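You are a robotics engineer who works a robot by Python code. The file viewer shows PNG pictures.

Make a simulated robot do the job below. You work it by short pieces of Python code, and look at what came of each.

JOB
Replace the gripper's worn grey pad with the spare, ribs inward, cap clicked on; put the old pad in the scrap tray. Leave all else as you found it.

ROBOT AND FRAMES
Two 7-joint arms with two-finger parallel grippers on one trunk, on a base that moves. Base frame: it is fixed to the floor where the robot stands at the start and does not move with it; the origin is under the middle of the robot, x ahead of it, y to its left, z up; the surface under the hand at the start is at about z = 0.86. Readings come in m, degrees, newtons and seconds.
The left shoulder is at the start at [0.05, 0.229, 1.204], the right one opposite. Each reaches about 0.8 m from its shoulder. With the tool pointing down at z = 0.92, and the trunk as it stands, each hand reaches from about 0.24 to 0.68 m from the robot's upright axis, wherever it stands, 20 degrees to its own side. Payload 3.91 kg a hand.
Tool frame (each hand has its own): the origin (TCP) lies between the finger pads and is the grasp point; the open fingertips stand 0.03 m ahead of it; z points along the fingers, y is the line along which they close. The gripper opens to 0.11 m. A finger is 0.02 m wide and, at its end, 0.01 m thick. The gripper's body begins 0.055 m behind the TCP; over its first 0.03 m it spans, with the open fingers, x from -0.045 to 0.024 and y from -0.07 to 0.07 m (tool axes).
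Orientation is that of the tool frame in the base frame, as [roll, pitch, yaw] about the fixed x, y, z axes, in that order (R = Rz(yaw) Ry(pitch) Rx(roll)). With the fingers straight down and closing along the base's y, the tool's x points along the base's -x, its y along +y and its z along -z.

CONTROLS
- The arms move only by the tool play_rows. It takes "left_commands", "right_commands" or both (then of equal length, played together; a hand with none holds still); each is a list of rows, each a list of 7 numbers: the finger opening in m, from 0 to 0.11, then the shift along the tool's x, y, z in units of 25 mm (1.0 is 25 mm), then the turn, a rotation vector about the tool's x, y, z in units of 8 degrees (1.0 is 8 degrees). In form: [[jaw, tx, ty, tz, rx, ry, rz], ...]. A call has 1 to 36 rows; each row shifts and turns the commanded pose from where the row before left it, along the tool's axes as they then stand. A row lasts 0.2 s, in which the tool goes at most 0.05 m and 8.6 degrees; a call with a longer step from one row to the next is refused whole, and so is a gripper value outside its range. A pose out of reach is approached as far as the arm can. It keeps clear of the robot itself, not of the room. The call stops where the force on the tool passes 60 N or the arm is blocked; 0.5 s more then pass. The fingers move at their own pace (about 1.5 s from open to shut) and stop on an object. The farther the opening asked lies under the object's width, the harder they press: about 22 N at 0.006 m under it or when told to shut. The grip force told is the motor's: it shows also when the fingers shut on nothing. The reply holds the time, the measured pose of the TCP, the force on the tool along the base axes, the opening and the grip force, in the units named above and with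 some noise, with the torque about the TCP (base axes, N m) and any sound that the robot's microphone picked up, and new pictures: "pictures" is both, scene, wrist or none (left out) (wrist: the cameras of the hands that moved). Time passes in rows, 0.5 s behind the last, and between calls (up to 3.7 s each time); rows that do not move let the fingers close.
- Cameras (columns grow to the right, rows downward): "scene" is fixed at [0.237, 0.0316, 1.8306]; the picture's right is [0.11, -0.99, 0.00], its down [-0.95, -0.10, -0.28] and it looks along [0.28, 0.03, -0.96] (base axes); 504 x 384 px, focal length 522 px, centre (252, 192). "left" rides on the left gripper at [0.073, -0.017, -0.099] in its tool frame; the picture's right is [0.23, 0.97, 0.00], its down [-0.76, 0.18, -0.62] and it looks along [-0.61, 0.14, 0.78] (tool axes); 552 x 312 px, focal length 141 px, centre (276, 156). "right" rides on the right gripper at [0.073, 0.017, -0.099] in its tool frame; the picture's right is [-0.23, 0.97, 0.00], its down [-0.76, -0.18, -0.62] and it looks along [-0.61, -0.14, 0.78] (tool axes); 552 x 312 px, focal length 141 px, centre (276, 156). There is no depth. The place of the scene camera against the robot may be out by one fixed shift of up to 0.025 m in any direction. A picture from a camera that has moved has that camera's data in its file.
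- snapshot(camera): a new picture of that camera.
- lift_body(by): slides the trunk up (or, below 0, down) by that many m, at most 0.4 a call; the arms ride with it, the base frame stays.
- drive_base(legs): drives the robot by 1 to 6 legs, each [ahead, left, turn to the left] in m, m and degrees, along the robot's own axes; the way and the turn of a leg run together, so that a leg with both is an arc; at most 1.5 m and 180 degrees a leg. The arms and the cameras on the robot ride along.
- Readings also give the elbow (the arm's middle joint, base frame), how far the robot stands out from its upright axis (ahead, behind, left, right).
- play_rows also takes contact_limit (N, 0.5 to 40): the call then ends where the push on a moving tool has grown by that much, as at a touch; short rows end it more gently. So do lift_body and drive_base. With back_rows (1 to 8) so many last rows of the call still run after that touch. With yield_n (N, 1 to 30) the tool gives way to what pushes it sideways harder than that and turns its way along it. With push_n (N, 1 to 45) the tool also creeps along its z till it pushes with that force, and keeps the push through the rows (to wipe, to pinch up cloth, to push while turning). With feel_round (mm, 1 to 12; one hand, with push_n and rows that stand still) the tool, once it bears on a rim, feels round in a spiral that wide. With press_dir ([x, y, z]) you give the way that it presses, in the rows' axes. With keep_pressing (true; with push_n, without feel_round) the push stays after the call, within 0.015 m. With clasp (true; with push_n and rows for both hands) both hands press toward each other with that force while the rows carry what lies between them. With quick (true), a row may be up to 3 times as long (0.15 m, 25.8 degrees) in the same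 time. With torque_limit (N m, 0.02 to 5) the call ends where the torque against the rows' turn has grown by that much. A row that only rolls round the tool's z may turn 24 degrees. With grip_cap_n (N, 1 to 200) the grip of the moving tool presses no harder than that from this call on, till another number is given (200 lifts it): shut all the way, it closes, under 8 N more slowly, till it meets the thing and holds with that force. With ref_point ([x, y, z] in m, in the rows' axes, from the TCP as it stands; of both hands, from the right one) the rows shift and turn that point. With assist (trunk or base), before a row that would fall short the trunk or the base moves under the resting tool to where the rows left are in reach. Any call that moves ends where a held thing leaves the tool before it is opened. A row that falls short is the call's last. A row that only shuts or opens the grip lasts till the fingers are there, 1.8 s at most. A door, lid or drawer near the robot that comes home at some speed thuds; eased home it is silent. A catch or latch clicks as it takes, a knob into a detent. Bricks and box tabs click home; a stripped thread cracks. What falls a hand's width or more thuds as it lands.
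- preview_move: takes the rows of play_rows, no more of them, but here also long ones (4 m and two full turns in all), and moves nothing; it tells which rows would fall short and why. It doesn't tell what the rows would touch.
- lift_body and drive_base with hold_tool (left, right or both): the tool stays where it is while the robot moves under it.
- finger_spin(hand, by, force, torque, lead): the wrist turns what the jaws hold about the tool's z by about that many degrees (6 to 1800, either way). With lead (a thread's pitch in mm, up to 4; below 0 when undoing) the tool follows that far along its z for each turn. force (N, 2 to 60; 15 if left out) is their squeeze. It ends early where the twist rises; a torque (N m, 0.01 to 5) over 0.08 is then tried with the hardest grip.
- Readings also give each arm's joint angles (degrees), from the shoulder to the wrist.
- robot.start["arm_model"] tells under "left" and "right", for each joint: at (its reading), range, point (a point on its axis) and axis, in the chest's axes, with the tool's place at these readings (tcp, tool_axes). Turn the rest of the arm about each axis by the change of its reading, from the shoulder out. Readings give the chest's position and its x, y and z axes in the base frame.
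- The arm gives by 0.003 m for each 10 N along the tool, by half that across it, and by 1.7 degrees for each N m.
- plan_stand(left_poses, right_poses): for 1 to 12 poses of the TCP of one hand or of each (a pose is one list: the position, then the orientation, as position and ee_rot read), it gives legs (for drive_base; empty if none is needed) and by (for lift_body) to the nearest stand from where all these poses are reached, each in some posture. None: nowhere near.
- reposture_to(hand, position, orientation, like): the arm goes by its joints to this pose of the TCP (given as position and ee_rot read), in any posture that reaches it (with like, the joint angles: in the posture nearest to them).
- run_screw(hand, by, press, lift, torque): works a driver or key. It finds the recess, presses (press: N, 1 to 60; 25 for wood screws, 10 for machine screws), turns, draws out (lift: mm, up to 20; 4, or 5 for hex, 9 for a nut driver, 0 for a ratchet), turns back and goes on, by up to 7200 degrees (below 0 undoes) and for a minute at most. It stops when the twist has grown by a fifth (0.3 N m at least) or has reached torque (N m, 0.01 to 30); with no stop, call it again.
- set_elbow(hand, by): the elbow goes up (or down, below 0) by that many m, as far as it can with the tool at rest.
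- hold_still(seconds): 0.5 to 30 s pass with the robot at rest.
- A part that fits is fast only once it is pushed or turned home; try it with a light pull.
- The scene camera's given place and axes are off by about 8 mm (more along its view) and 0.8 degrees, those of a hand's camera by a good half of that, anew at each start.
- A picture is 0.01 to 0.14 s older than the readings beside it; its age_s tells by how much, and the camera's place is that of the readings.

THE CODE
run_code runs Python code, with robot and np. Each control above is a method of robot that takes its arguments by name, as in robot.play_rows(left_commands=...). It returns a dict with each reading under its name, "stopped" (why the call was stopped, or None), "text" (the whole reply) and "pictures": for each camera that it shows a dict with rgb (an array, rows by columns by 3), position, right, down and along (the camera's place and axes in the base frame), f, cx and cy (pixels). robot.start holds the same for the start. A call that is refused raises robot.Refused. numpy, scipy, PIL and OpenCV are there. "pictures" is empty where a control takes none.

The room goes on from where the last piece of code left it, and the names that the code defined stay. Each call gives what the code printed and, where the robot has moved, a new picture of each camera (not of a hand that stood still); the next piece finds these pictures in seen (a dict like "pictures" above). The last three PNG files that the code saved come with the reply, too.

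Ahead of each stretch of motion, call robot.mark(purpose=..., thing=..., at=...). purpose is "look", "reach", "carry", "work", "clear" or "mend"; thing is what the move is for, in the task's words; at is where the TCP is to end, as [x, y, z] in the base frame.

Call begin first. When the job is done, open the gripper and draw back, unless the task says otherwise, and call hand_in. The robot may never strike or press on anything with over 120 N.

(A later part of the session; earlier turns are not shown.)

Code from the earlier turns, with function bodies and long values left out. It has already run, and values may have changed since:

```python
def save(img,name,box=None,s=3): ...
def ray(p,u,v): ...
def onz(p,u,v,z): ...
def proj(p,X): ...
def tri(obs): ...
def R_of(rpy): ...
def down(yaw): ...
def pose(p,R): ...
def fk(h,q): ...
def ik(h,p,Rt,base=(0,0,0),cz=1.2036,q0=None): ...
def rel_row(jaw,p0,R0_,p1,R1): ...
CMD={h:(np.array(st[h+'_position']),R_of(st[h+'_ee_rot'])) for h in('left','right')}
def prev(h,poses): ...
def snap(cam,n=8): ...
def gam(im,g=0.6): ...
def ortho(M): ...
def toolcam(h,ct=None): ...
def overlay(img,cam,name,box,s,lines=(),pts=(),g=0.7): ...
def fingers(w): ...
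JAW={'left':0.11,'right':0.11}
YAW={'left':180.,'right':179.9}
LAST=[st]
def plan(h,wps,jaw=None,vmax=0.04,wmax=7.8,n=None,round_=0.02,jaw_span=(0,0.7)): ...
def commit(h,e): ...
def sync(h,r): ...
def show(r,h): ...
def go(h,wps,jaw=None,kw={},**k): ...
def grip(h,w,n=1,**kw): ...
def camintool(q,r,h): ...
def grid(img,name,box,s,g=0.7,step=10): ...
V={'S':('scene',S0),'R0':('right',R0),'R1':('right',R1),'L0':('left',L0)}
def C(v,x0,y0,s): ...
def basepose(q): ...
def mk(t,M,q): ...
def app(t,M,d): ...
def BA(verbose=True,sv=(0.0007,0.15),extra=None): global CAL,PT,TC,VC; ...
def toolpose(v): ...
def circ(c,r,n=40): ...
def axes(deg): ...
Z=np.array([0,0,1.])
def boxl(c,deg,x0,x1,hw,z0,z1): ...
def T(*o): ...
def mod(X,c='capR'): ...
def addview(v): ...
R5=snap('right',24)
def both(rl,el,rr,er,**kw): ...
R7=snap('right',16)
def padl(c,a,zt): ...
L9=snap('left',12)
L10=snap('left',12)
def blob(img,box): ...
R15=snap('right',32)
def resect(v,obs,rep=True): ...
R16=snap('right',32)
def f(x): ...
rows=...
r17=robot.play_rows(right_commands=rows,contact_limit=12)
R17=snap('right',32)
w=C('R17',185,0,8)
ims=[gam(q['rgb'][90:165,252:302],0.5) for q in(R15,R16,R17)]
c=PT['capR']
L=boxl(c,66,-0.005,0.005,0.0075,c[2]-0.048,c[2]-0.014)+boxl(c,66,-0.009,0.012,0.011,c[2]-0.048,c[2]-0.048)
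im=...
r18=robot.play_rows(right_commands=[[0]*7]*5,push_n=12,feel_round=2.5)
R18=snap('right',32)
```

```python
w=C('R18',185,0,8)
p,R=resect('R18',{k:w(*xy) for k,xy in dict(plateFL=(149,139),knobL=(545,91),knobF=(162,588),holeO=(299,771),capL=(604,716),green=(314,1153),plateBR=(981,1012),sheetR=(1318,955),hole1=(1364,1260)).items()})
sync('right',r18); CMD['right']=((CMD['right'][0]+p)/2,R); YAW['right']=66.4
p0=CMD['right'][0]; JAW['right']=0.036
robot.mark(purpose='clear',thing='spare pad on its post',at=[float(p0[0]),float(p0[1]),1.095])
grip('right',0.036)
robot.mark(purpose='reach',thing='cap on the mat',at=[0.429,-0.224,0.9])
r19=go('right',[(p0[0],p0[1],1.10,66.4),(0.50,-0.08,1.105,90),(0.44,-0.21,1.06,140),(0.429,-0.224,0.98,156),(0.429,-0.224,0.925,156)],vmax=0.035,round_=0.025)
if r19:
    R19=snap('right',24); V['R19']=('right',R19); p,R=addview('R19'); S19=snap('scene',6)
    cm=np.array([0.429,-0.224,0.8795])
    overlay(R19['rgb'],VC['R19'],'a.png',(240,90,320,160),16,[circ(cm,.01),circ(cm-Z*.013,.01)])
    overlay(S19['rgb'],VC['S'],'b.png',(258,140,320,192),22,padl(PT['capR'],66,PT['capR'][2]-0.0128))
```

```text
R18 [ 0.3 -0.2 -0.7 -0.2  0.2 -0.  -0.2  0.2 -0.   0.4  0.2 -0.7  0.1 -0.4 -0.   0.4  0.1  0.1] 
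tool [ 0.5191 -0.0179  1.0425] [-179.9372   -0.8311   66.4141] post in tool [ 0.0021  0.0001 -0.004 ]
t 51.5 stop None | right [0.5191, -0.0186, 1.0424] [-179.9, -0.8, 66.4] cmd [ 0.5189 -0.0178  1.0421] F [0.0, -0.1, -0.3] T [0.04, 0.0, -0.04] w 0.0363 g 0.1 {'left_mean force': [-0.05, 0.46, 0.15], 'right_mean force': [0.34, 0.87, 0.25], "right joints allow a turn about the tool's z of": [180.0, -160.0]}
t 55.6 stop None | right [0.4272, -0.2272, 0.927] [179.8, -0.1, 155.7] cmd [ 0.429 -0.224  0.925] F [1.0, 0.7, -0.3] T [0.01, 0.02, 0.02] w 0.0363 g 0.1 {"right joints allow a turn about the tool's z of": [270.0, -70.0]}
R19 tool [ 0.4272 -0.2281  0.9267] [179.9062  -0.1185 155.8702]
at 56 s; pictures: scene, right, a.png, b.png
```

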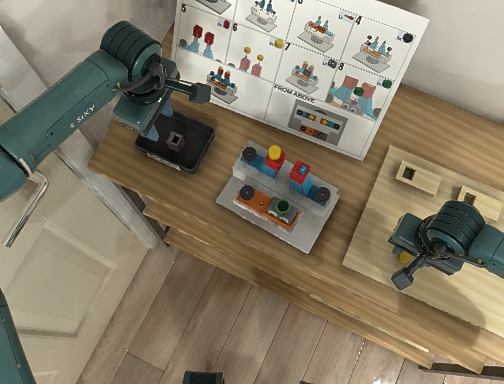

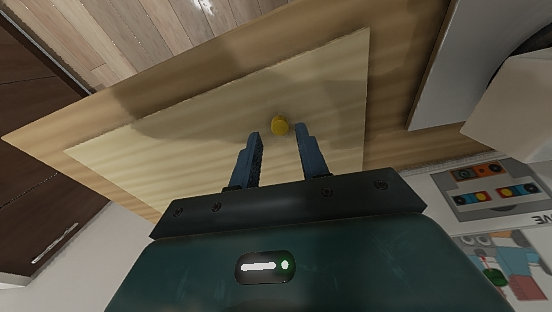

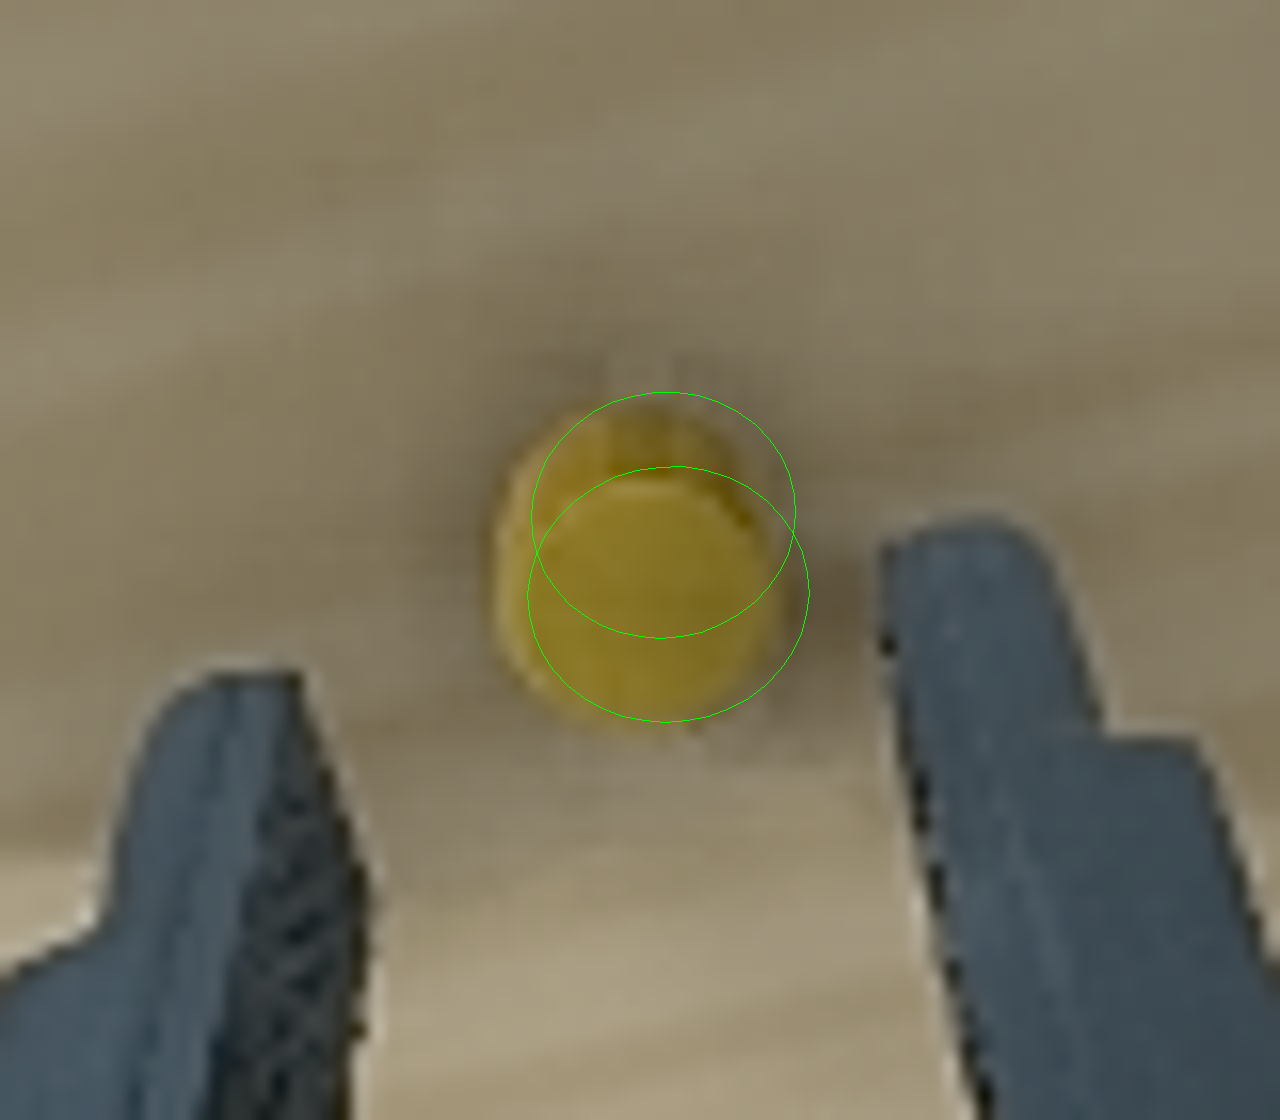

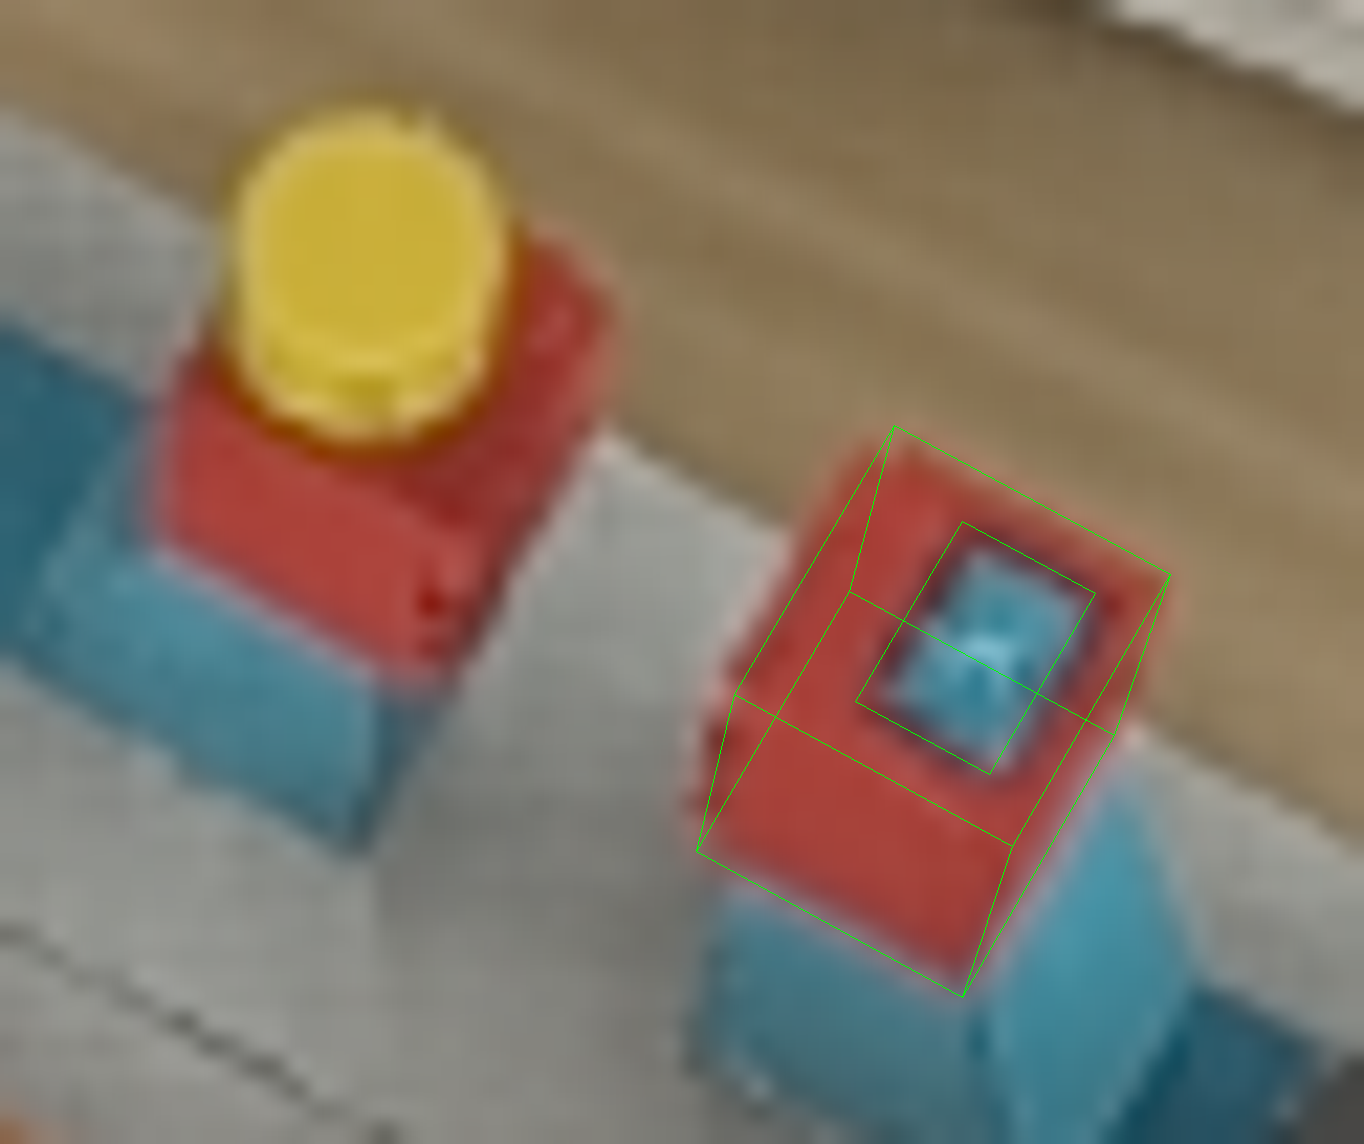

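```python
print('cap in tool',onz(TC['right'],240+637/16,90+603/16,0.047))
rows,e=plan('right',[(0.4310,-0.2243,0.912,156),(0.4310,-0.2243,0.8988,156)],jaw=0.028,vmax=0.008)
r20=robot.play_rows(right_commands=rows); commit('right',e); show(r20,'right')
R20=snap('right',24); V['R20']=('right',R20); p,R=addview('R20')
cc=np.array([0.0019,-0.0002,0.0195]); L=[circ(cc,.01),circ(cc+Z*.0128,.01)]
overlay(R20['rgb'],TC['right'],'a.png',(250,110,310,160),20,L); overlay(R7['rgb'],TC['right'],'b.png',(250,110,310,160),20,L)
save(np.concatenate([gam(q['rgb'][10:150,370:440]) for q in(R7,R20)],1),'c.png',None,9)
```

```text
cap in tool [0.0003 0.0022 0.047 ]
t 57.2 stop None | right [0.4297, -0.2264, 0.898] [179.9, -0.1, 155.7] cmd [ 0.431  -0.2243  0.8988] F [-1.4, 0.6, 3.2] T [-0.06, 0.03, -0.01] w 0.0274 g 0.4 {"right joints allow a turn about the tool's z of": [270.0, -70.0]}
R20 tool [ 0.4304 -0.2276  0.8991] [179.9542  -0.1296 155.7485]
at 57 s; pictures: scene, right, a.png, b.png, c.png
```

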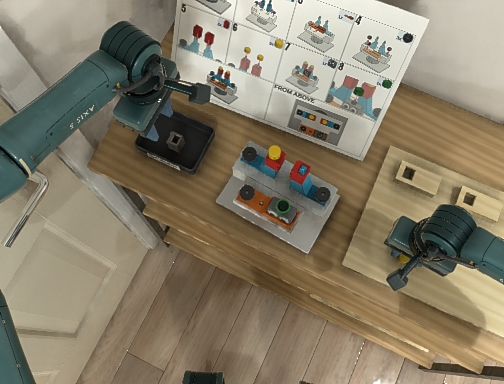

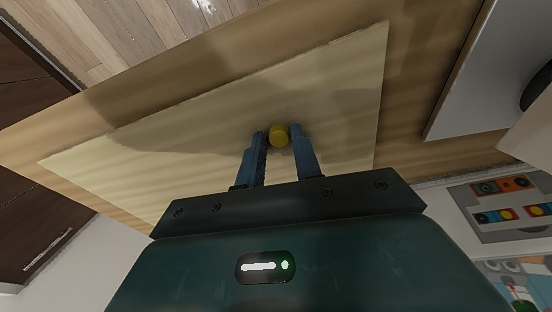

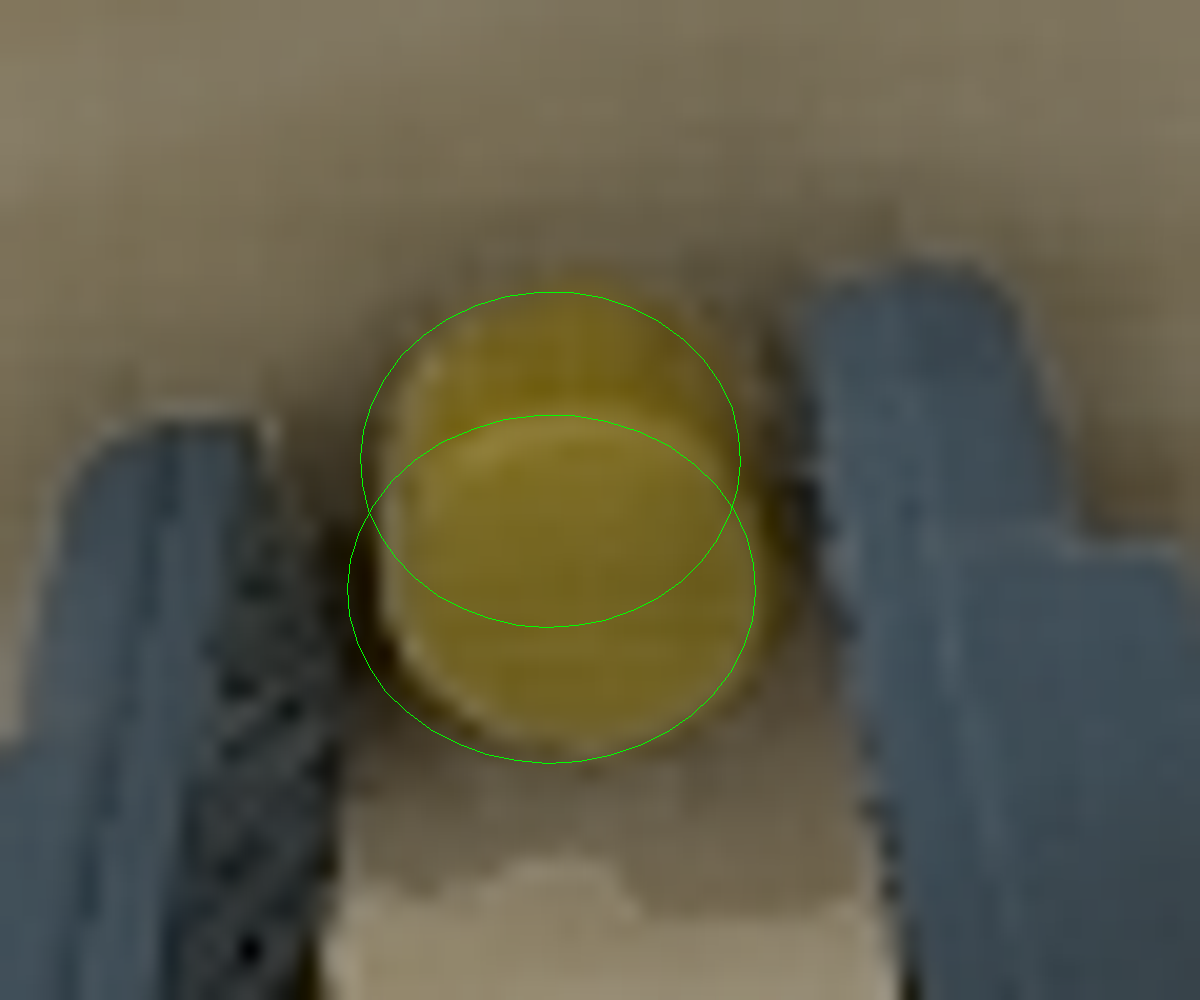

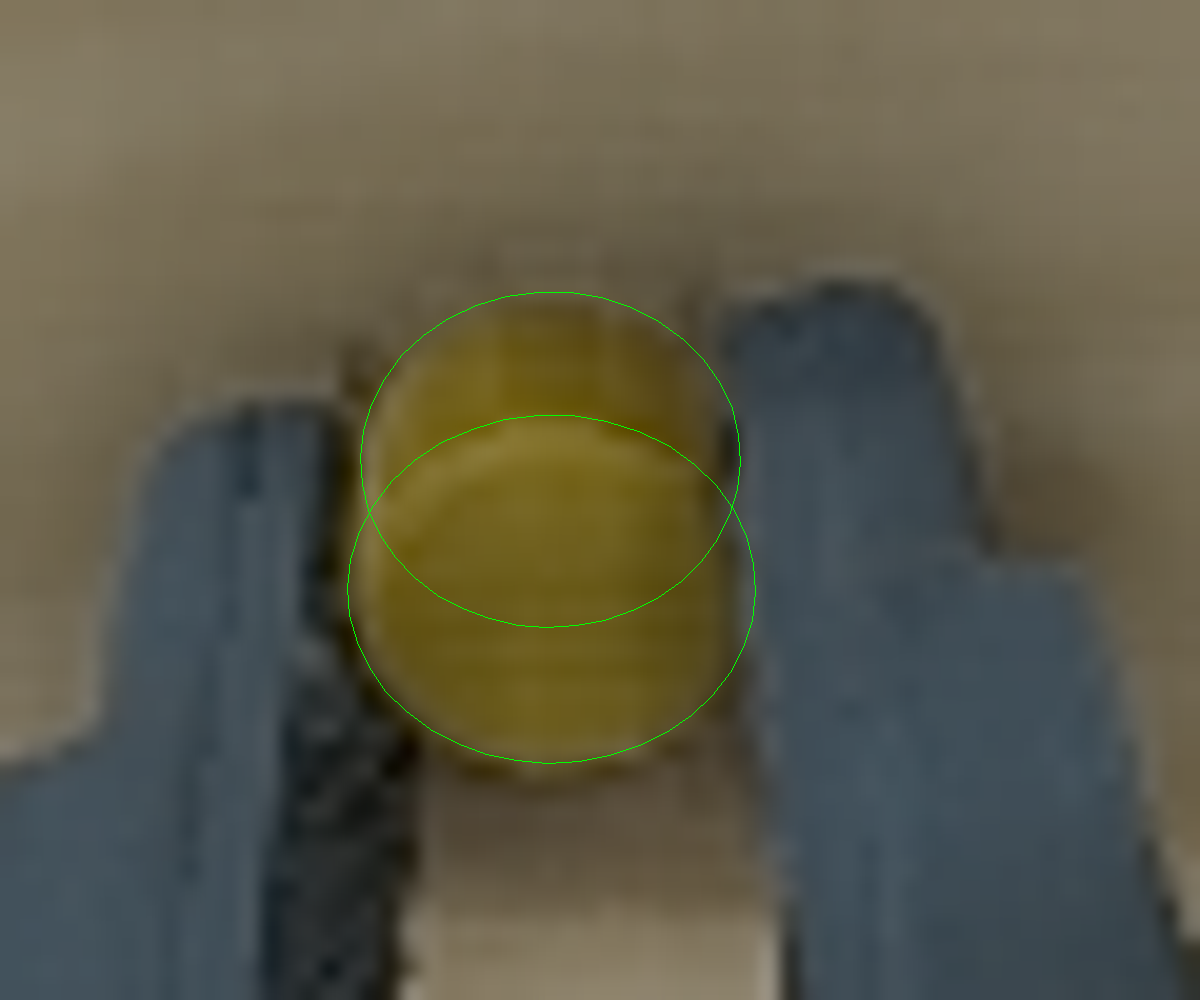

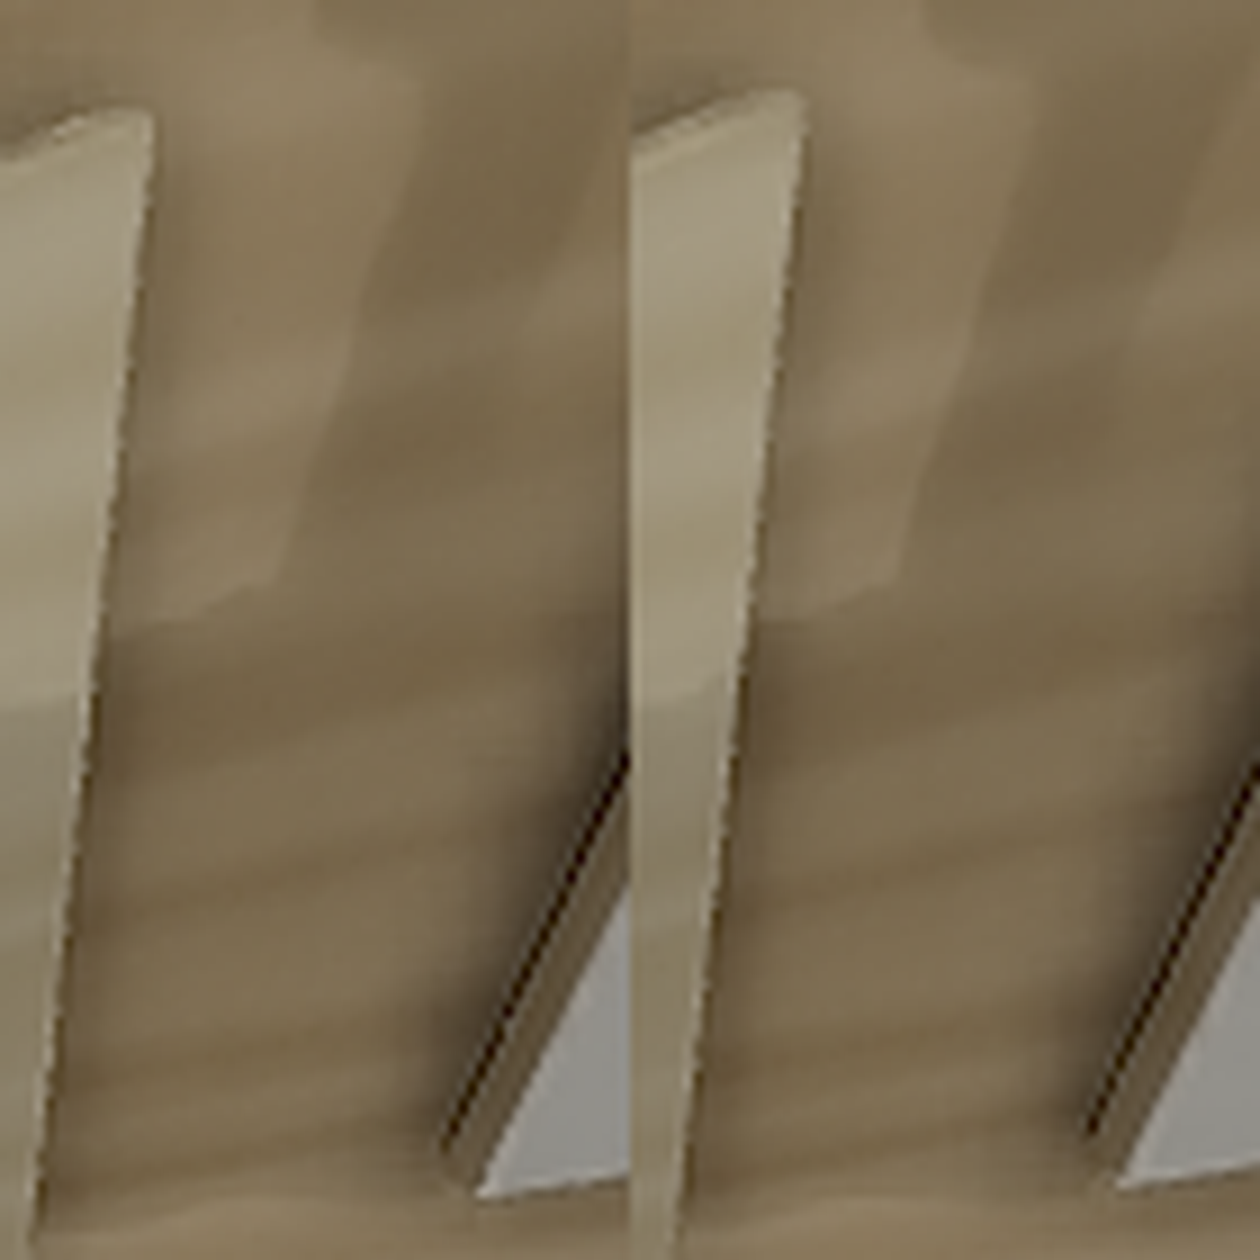

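```python
tgt=CMD['right'][0]+down(156).apply([0.002,0.0012,-0.0035])
rows,e=plan('right',[(*tgt,156.2)],n=2); rows+=[[0.024]+[0]*6,[0]*7,[0]*7]
r21=robot.play_rows(right_commands=rows); commit('right',e); JAW['right']=0.0; show(r21,'right')
R21=snap('right',32); V['R21']=('right',R21); p,R=addview('R21')
cc=np.array([0.0008,-0.0002,0.0222]); L=[circ(cc,.01),circ(cc+Z*.0128,.01)]
overlay(R21['rgb'],TC['right'],'a.png',(250,110,310,160),20,L)
overlay(R21['rgb'],VC['R21'],'b.png',(360,0,552,200),7,[],list(PT.values()))
overlay(R21['rgb'],VC['R21'],'c.png',(0,120,120,200),10,[],list(PT.values()))
```

```text
t 58.7 stop None | right [0.428, -0.2245, 0.903] [180.0, -0.1, 156.3] cmd [ 0.4297 -0.2224  0.9023] F [0.1, 0.4, 0.6] T [0.0, -0.01, 0.0] w 0.0193 g 22.1 {'left_mean force': [-0.07, -0.08, 0.08], 'right_mean force': [0.27, -0.1, 0.02], "right joints allow a turn about the tool's z of": [270.0, -70.0]}
R21 tool [ 0.4288 -0.2255  0.9026] [-179.9584   -0.1623  156.4015]
at 59 s; pictures: scene, right, a.png, b.png, c.png
```

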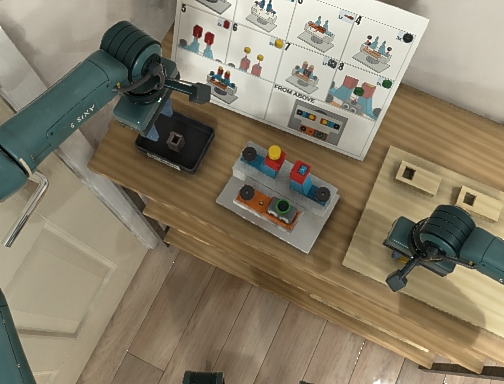

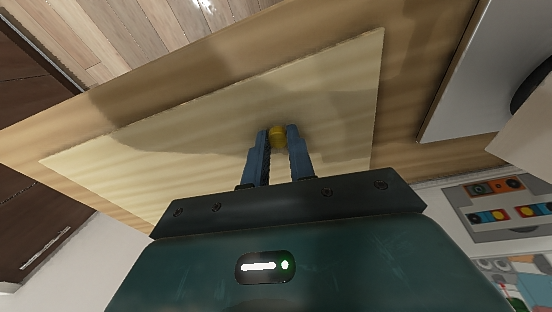

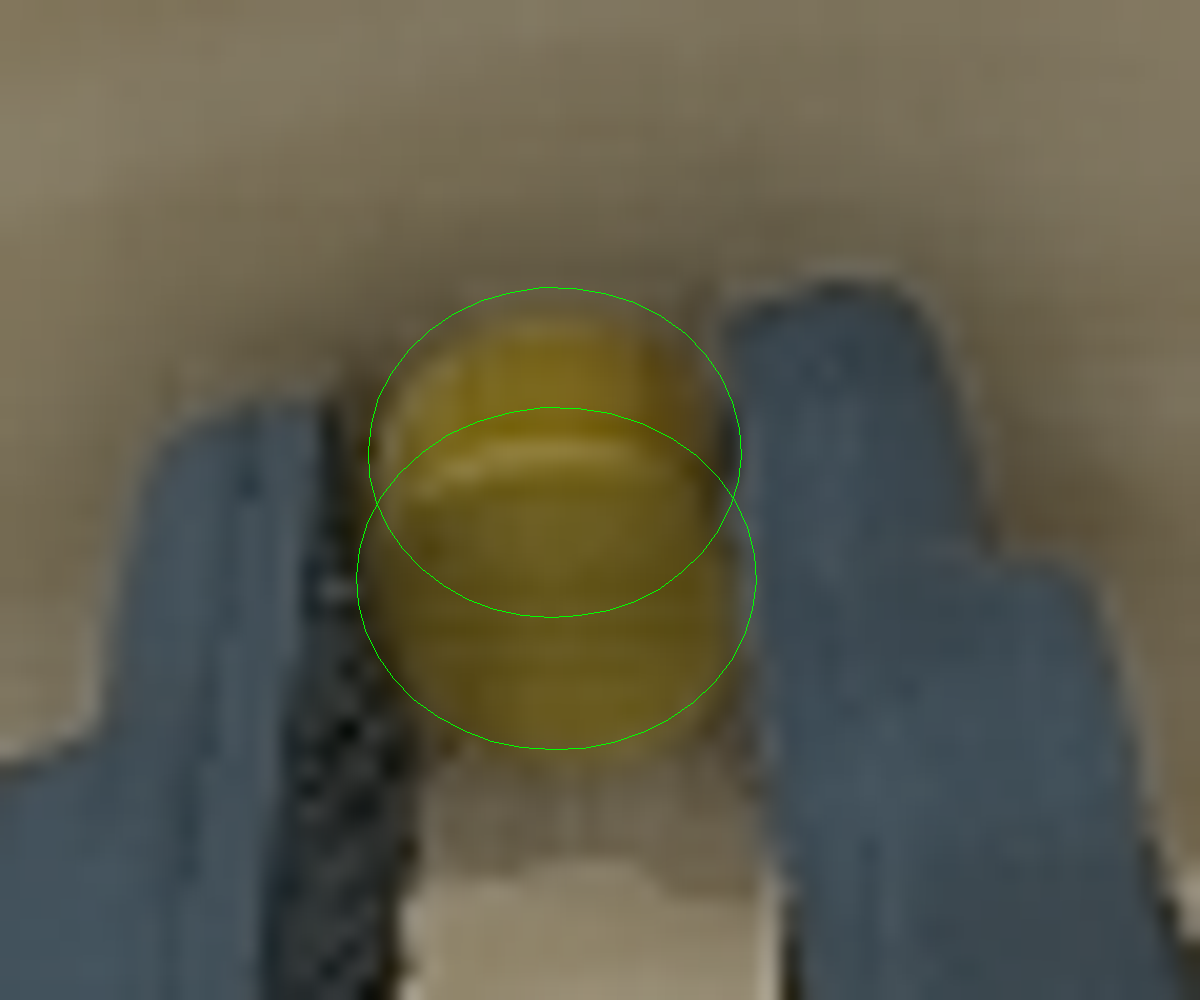

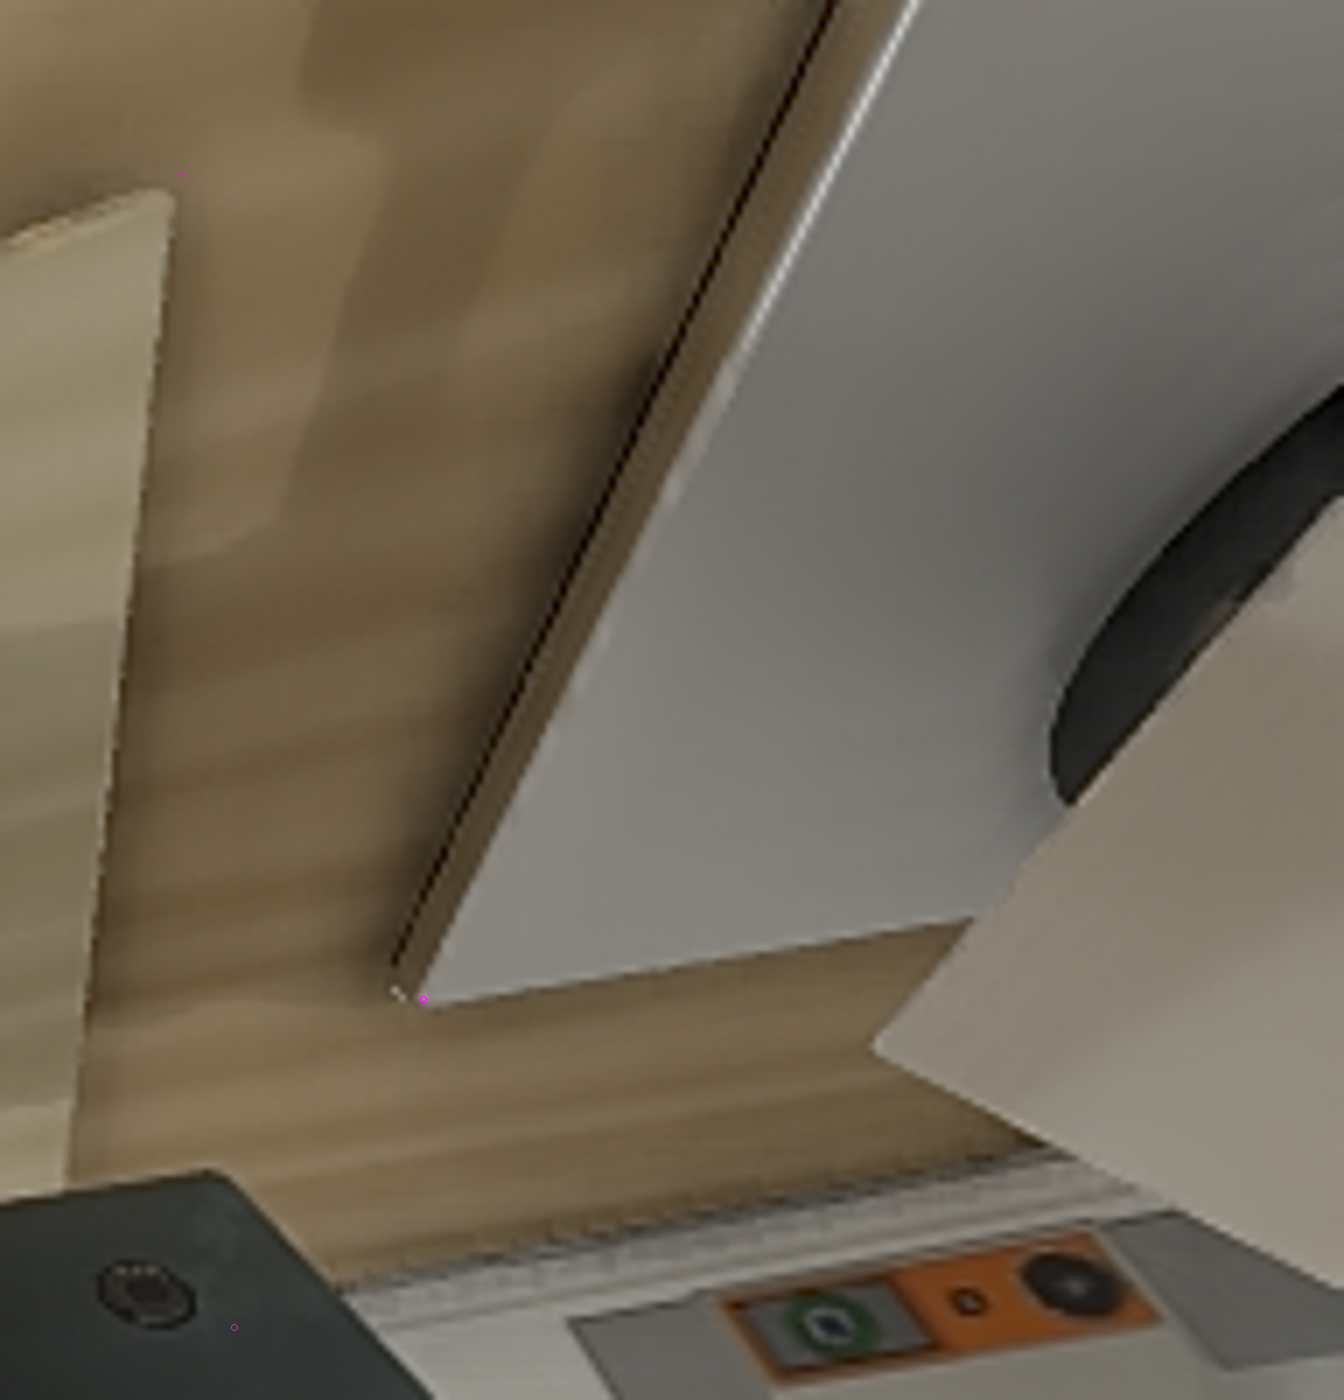

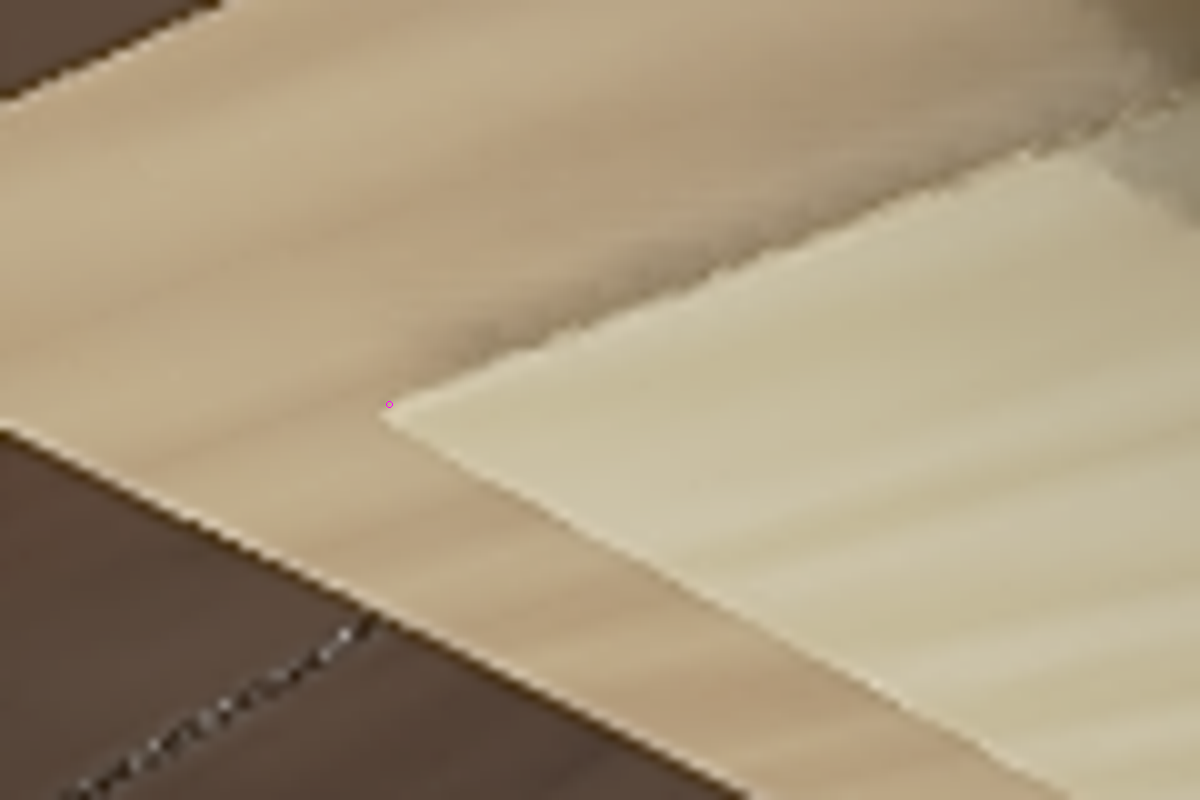

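```python
robot.mark(purpose='carry',thing='cap (onto the stud over the new pad)',at=[0.5194,-0.0155,1.069])
p0=CMD['right'][0]
rowsA,e=plan('right',[(p0[0],p0[1],0.95,156.2),(0.47,-0.13,1.105,156.2),(0.5209,-0.0138,1.112,156.2),(0.5209,-0.0138,1.098,156.2)],vmax=0.03,round_=0.025)
old=(CMD['right'],YAW['right']); commit('right',e)
rowsB,e=plan('right',[(0.5209,-0.0138,1.084,156.2)],n=4)
t=robot.preview_move(right_commands=rowsA+rowsB)['text']; print(t)
if 'every row is in reach' in t:
    r22=robot.play_rows(right_commands=rowsA+rowsB); commit('right',e); show(r22,'right')
    R22=snap('right',32); V['R22']=('right',R22); p,R=addview('R22')
    overlay(R22['rgb'],VC['R22'],'a.png',(220,10,380,160),10,[],list(PT.values()))
    cc=np.array([-0.0007,-0.0002,0.0227]); overlay(R22['rgb'],TC['right'],'b.png',(250,100,310,160),18,[circ(cc,.01),circ(cc+Z*.0128,.01)])
    c0=np.array([0.0019,-0.0002,0.0195]); overlay(R5['rgb'],TC['right'],'c.png',(250,100,310,160),18,[circ(c0,.01),circ(c0+Z*.0128,.01)])
```

```text
every row is in reach
t 62.9 stop None | right [0.5214, -0.0169, 1.0845] [180.0, -0.1, 156.3] cmd [ 0.5209 -0.0138  1.084 ] F [0.2, 0.1, -1.0] T [0.01, 0.0, -0.01] w 0.0193 g 22.1 {"right joints allow a turn about the tool's z of": [290.0, -70.0]}
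R22 tool [ 0.5214 -0.016   1.0838] [179.9708  -0.0919 156.4238]
at 63 s; pictures: scene, right, a.png, b.png, c.png
```

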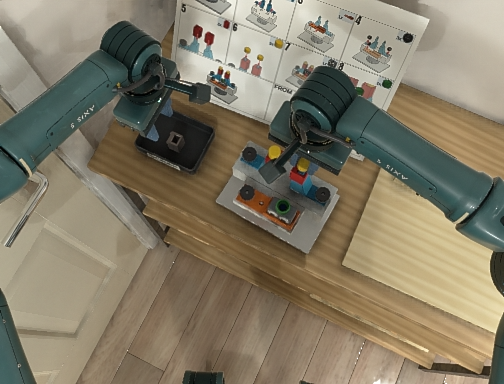

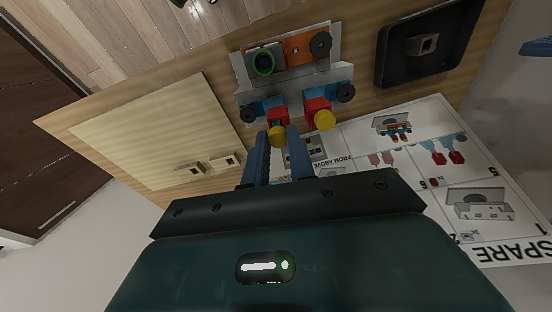

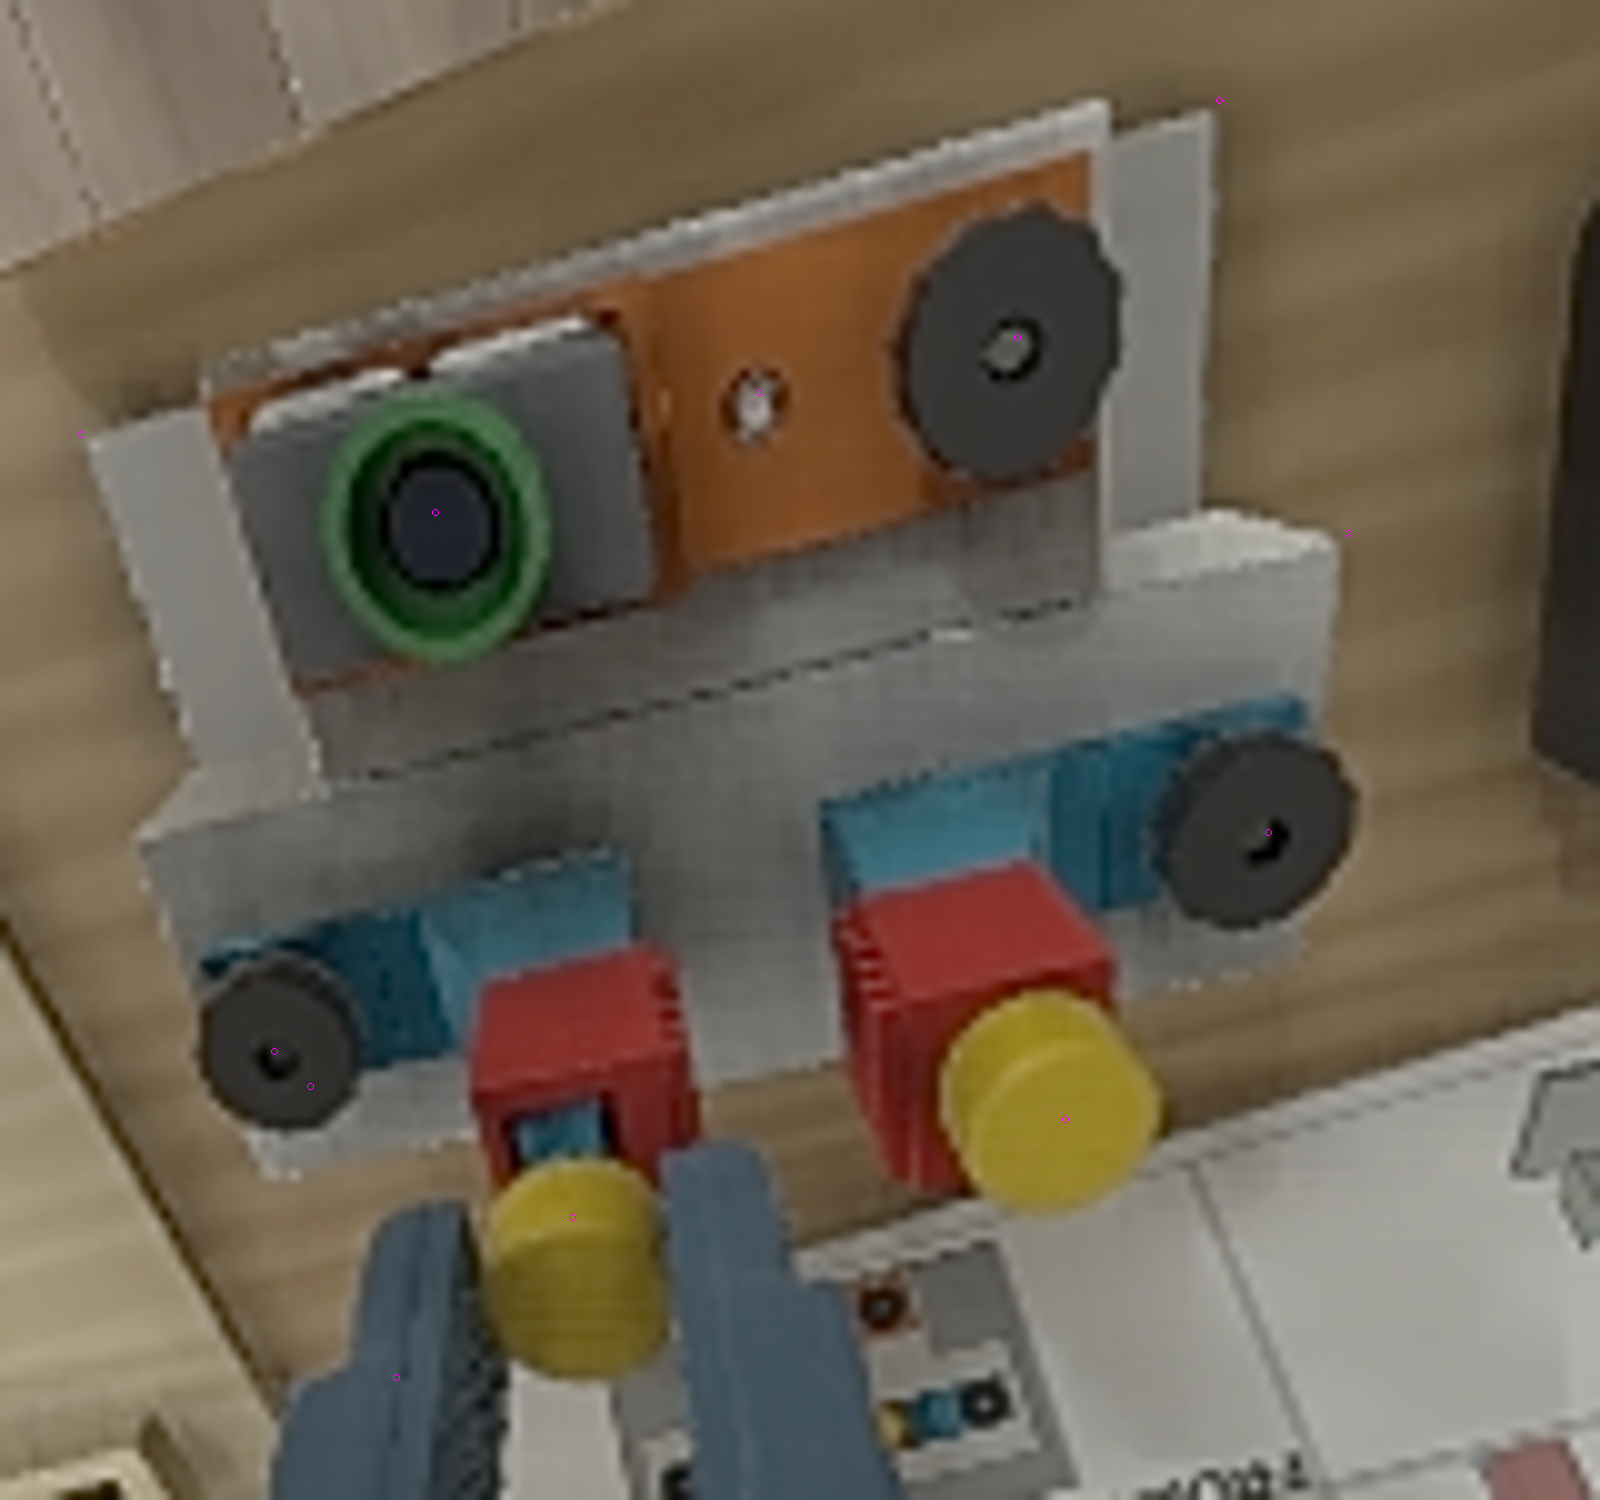

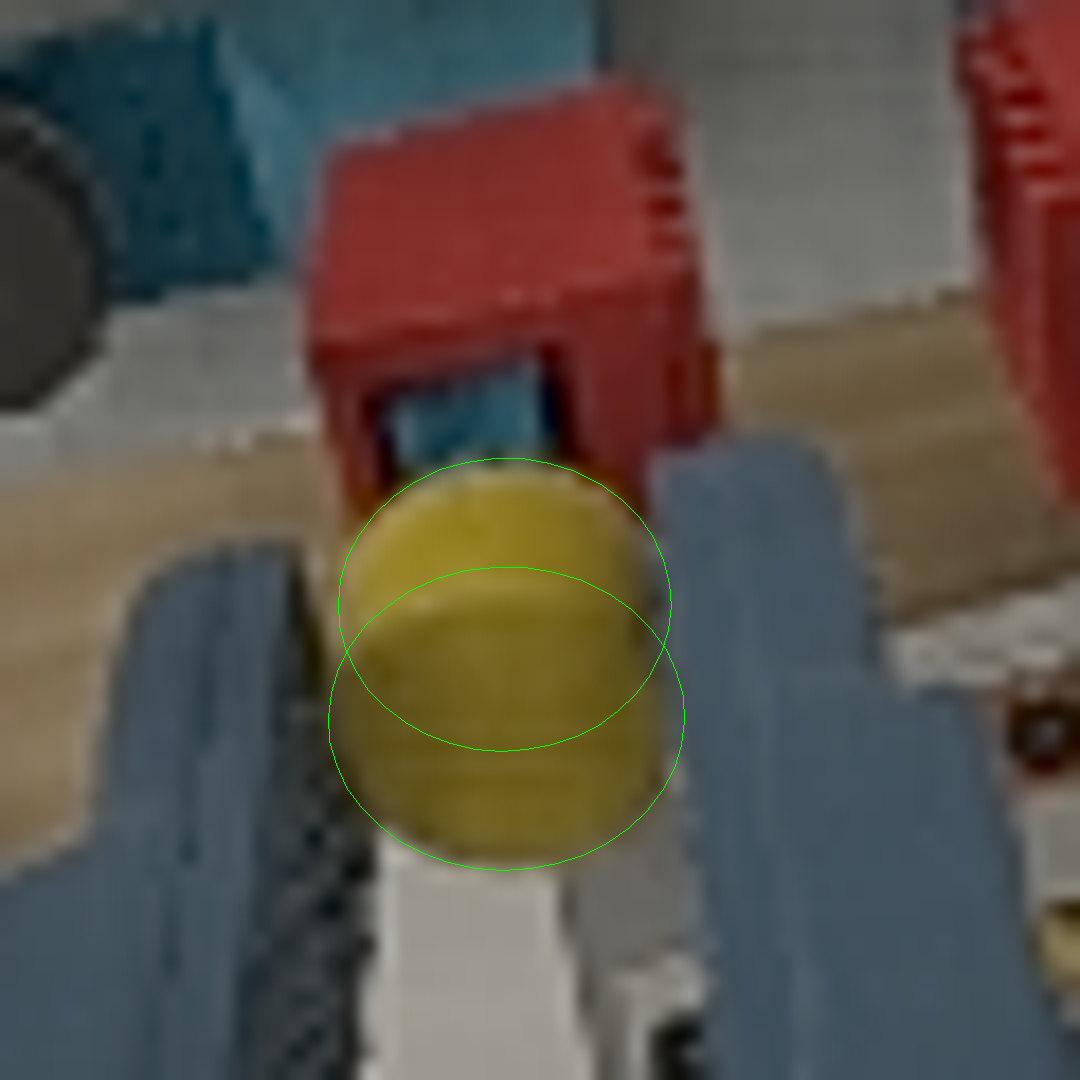

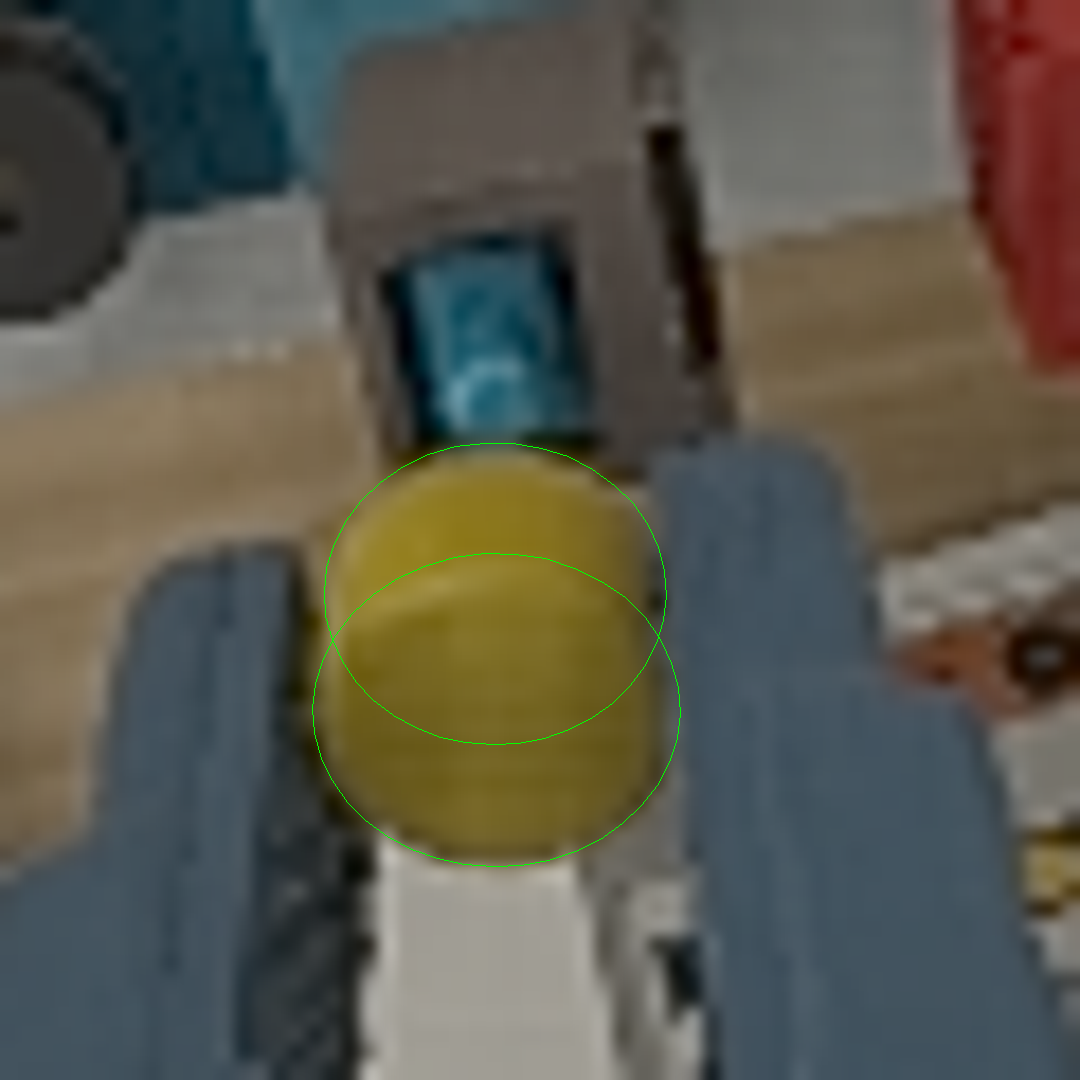

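```python
w=C('R22',220,10,10)
p,R=resect('R22',{k:w(*xy) for k,xy in dict(plateFR=(84,441),plateFL=(1217,107),knobL=(1265,841),knobR=(275,1059),knobF=(1012,349),holeO=(756,404),capL=(1064,1125),green=(437,527),bodyFL=(1342,540)).items()})
print('needed',PT['capR']-R.apply(cc)-p)
```

```text
R22 [-0.2  0.1 -0.1  0.2 -0.1 -0.1  0.1 -0.2  0.2 -0.   0.1 -0.1 -0.2  0.2 -0.1 -0.2  0.2  0.2] 
tool [ 0.5204 -0.0153  1.0844] [179.9627  -0.0774 156.3883] post in tool [ 0.0001 -0.0009  0.0378]
needed [-0.001  -0.0003 -0.0151]
at 63 s; pictures: none, as the robot has not moved
```

```python
d=down(156.2).inv().apply([-0.0008,-0.0002,0])
robot.mark(purpose='work',thing='cap (press it on till it clicks)',at=[0.5194,-0.0155,1.069])
rows=[[0,d[0]/0.025,d[1]/0.025,0.0012/0.025,0,0,0]]+[[0,0,0,0.0012/0.025,0,0,0]]*15
r23=robot.play_rows(right_commands=rows,contact_limit=8); show(r23,'right'); LAST[0]=r23
R23=snap('right',32); V['R23']=('right',R23); p,R=addview('R23')
overlay(R23['rgb'],VC['R23'],'a.png',(220,10,380,160),10,[],list(PT.values()))
overlay(R23['rgb'],TC['right'],'b.png',(250,100,310,160),18,[circ(cc,.01),circ(cc+Z*.0128,.01)])
```

```text
t 66.7 stop stopped in row 16 (right hand): the force on the tool changed by as much as was asked; the commanded pose now lies on the row's line, as far along as the tool got | right [0.5194, -0.0162, 1.0692] [180.0, -0.1, 156.3] cmd [ 0.5209 -0.0138  1.084 ] F [0.6, 0.3, 0.6] T [0.0, 0.01, 0.0] w 0.0193 g 22.0 {"right joints allow a turn about the tool's z of": [270.0, -70.0], 'heard': 'snap', 'stopped in row 16 (right hand)': "the force on the tool changed by as much as was asked; the commanded pose now lies on the row's line, as far along as the tool got"}
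R23 tool [ 0.5202 -0.0155  1.0691] [179.9583  -0.0823 156.453 ]
at 67 s; pictures: scene, right, a.png, b.png
```

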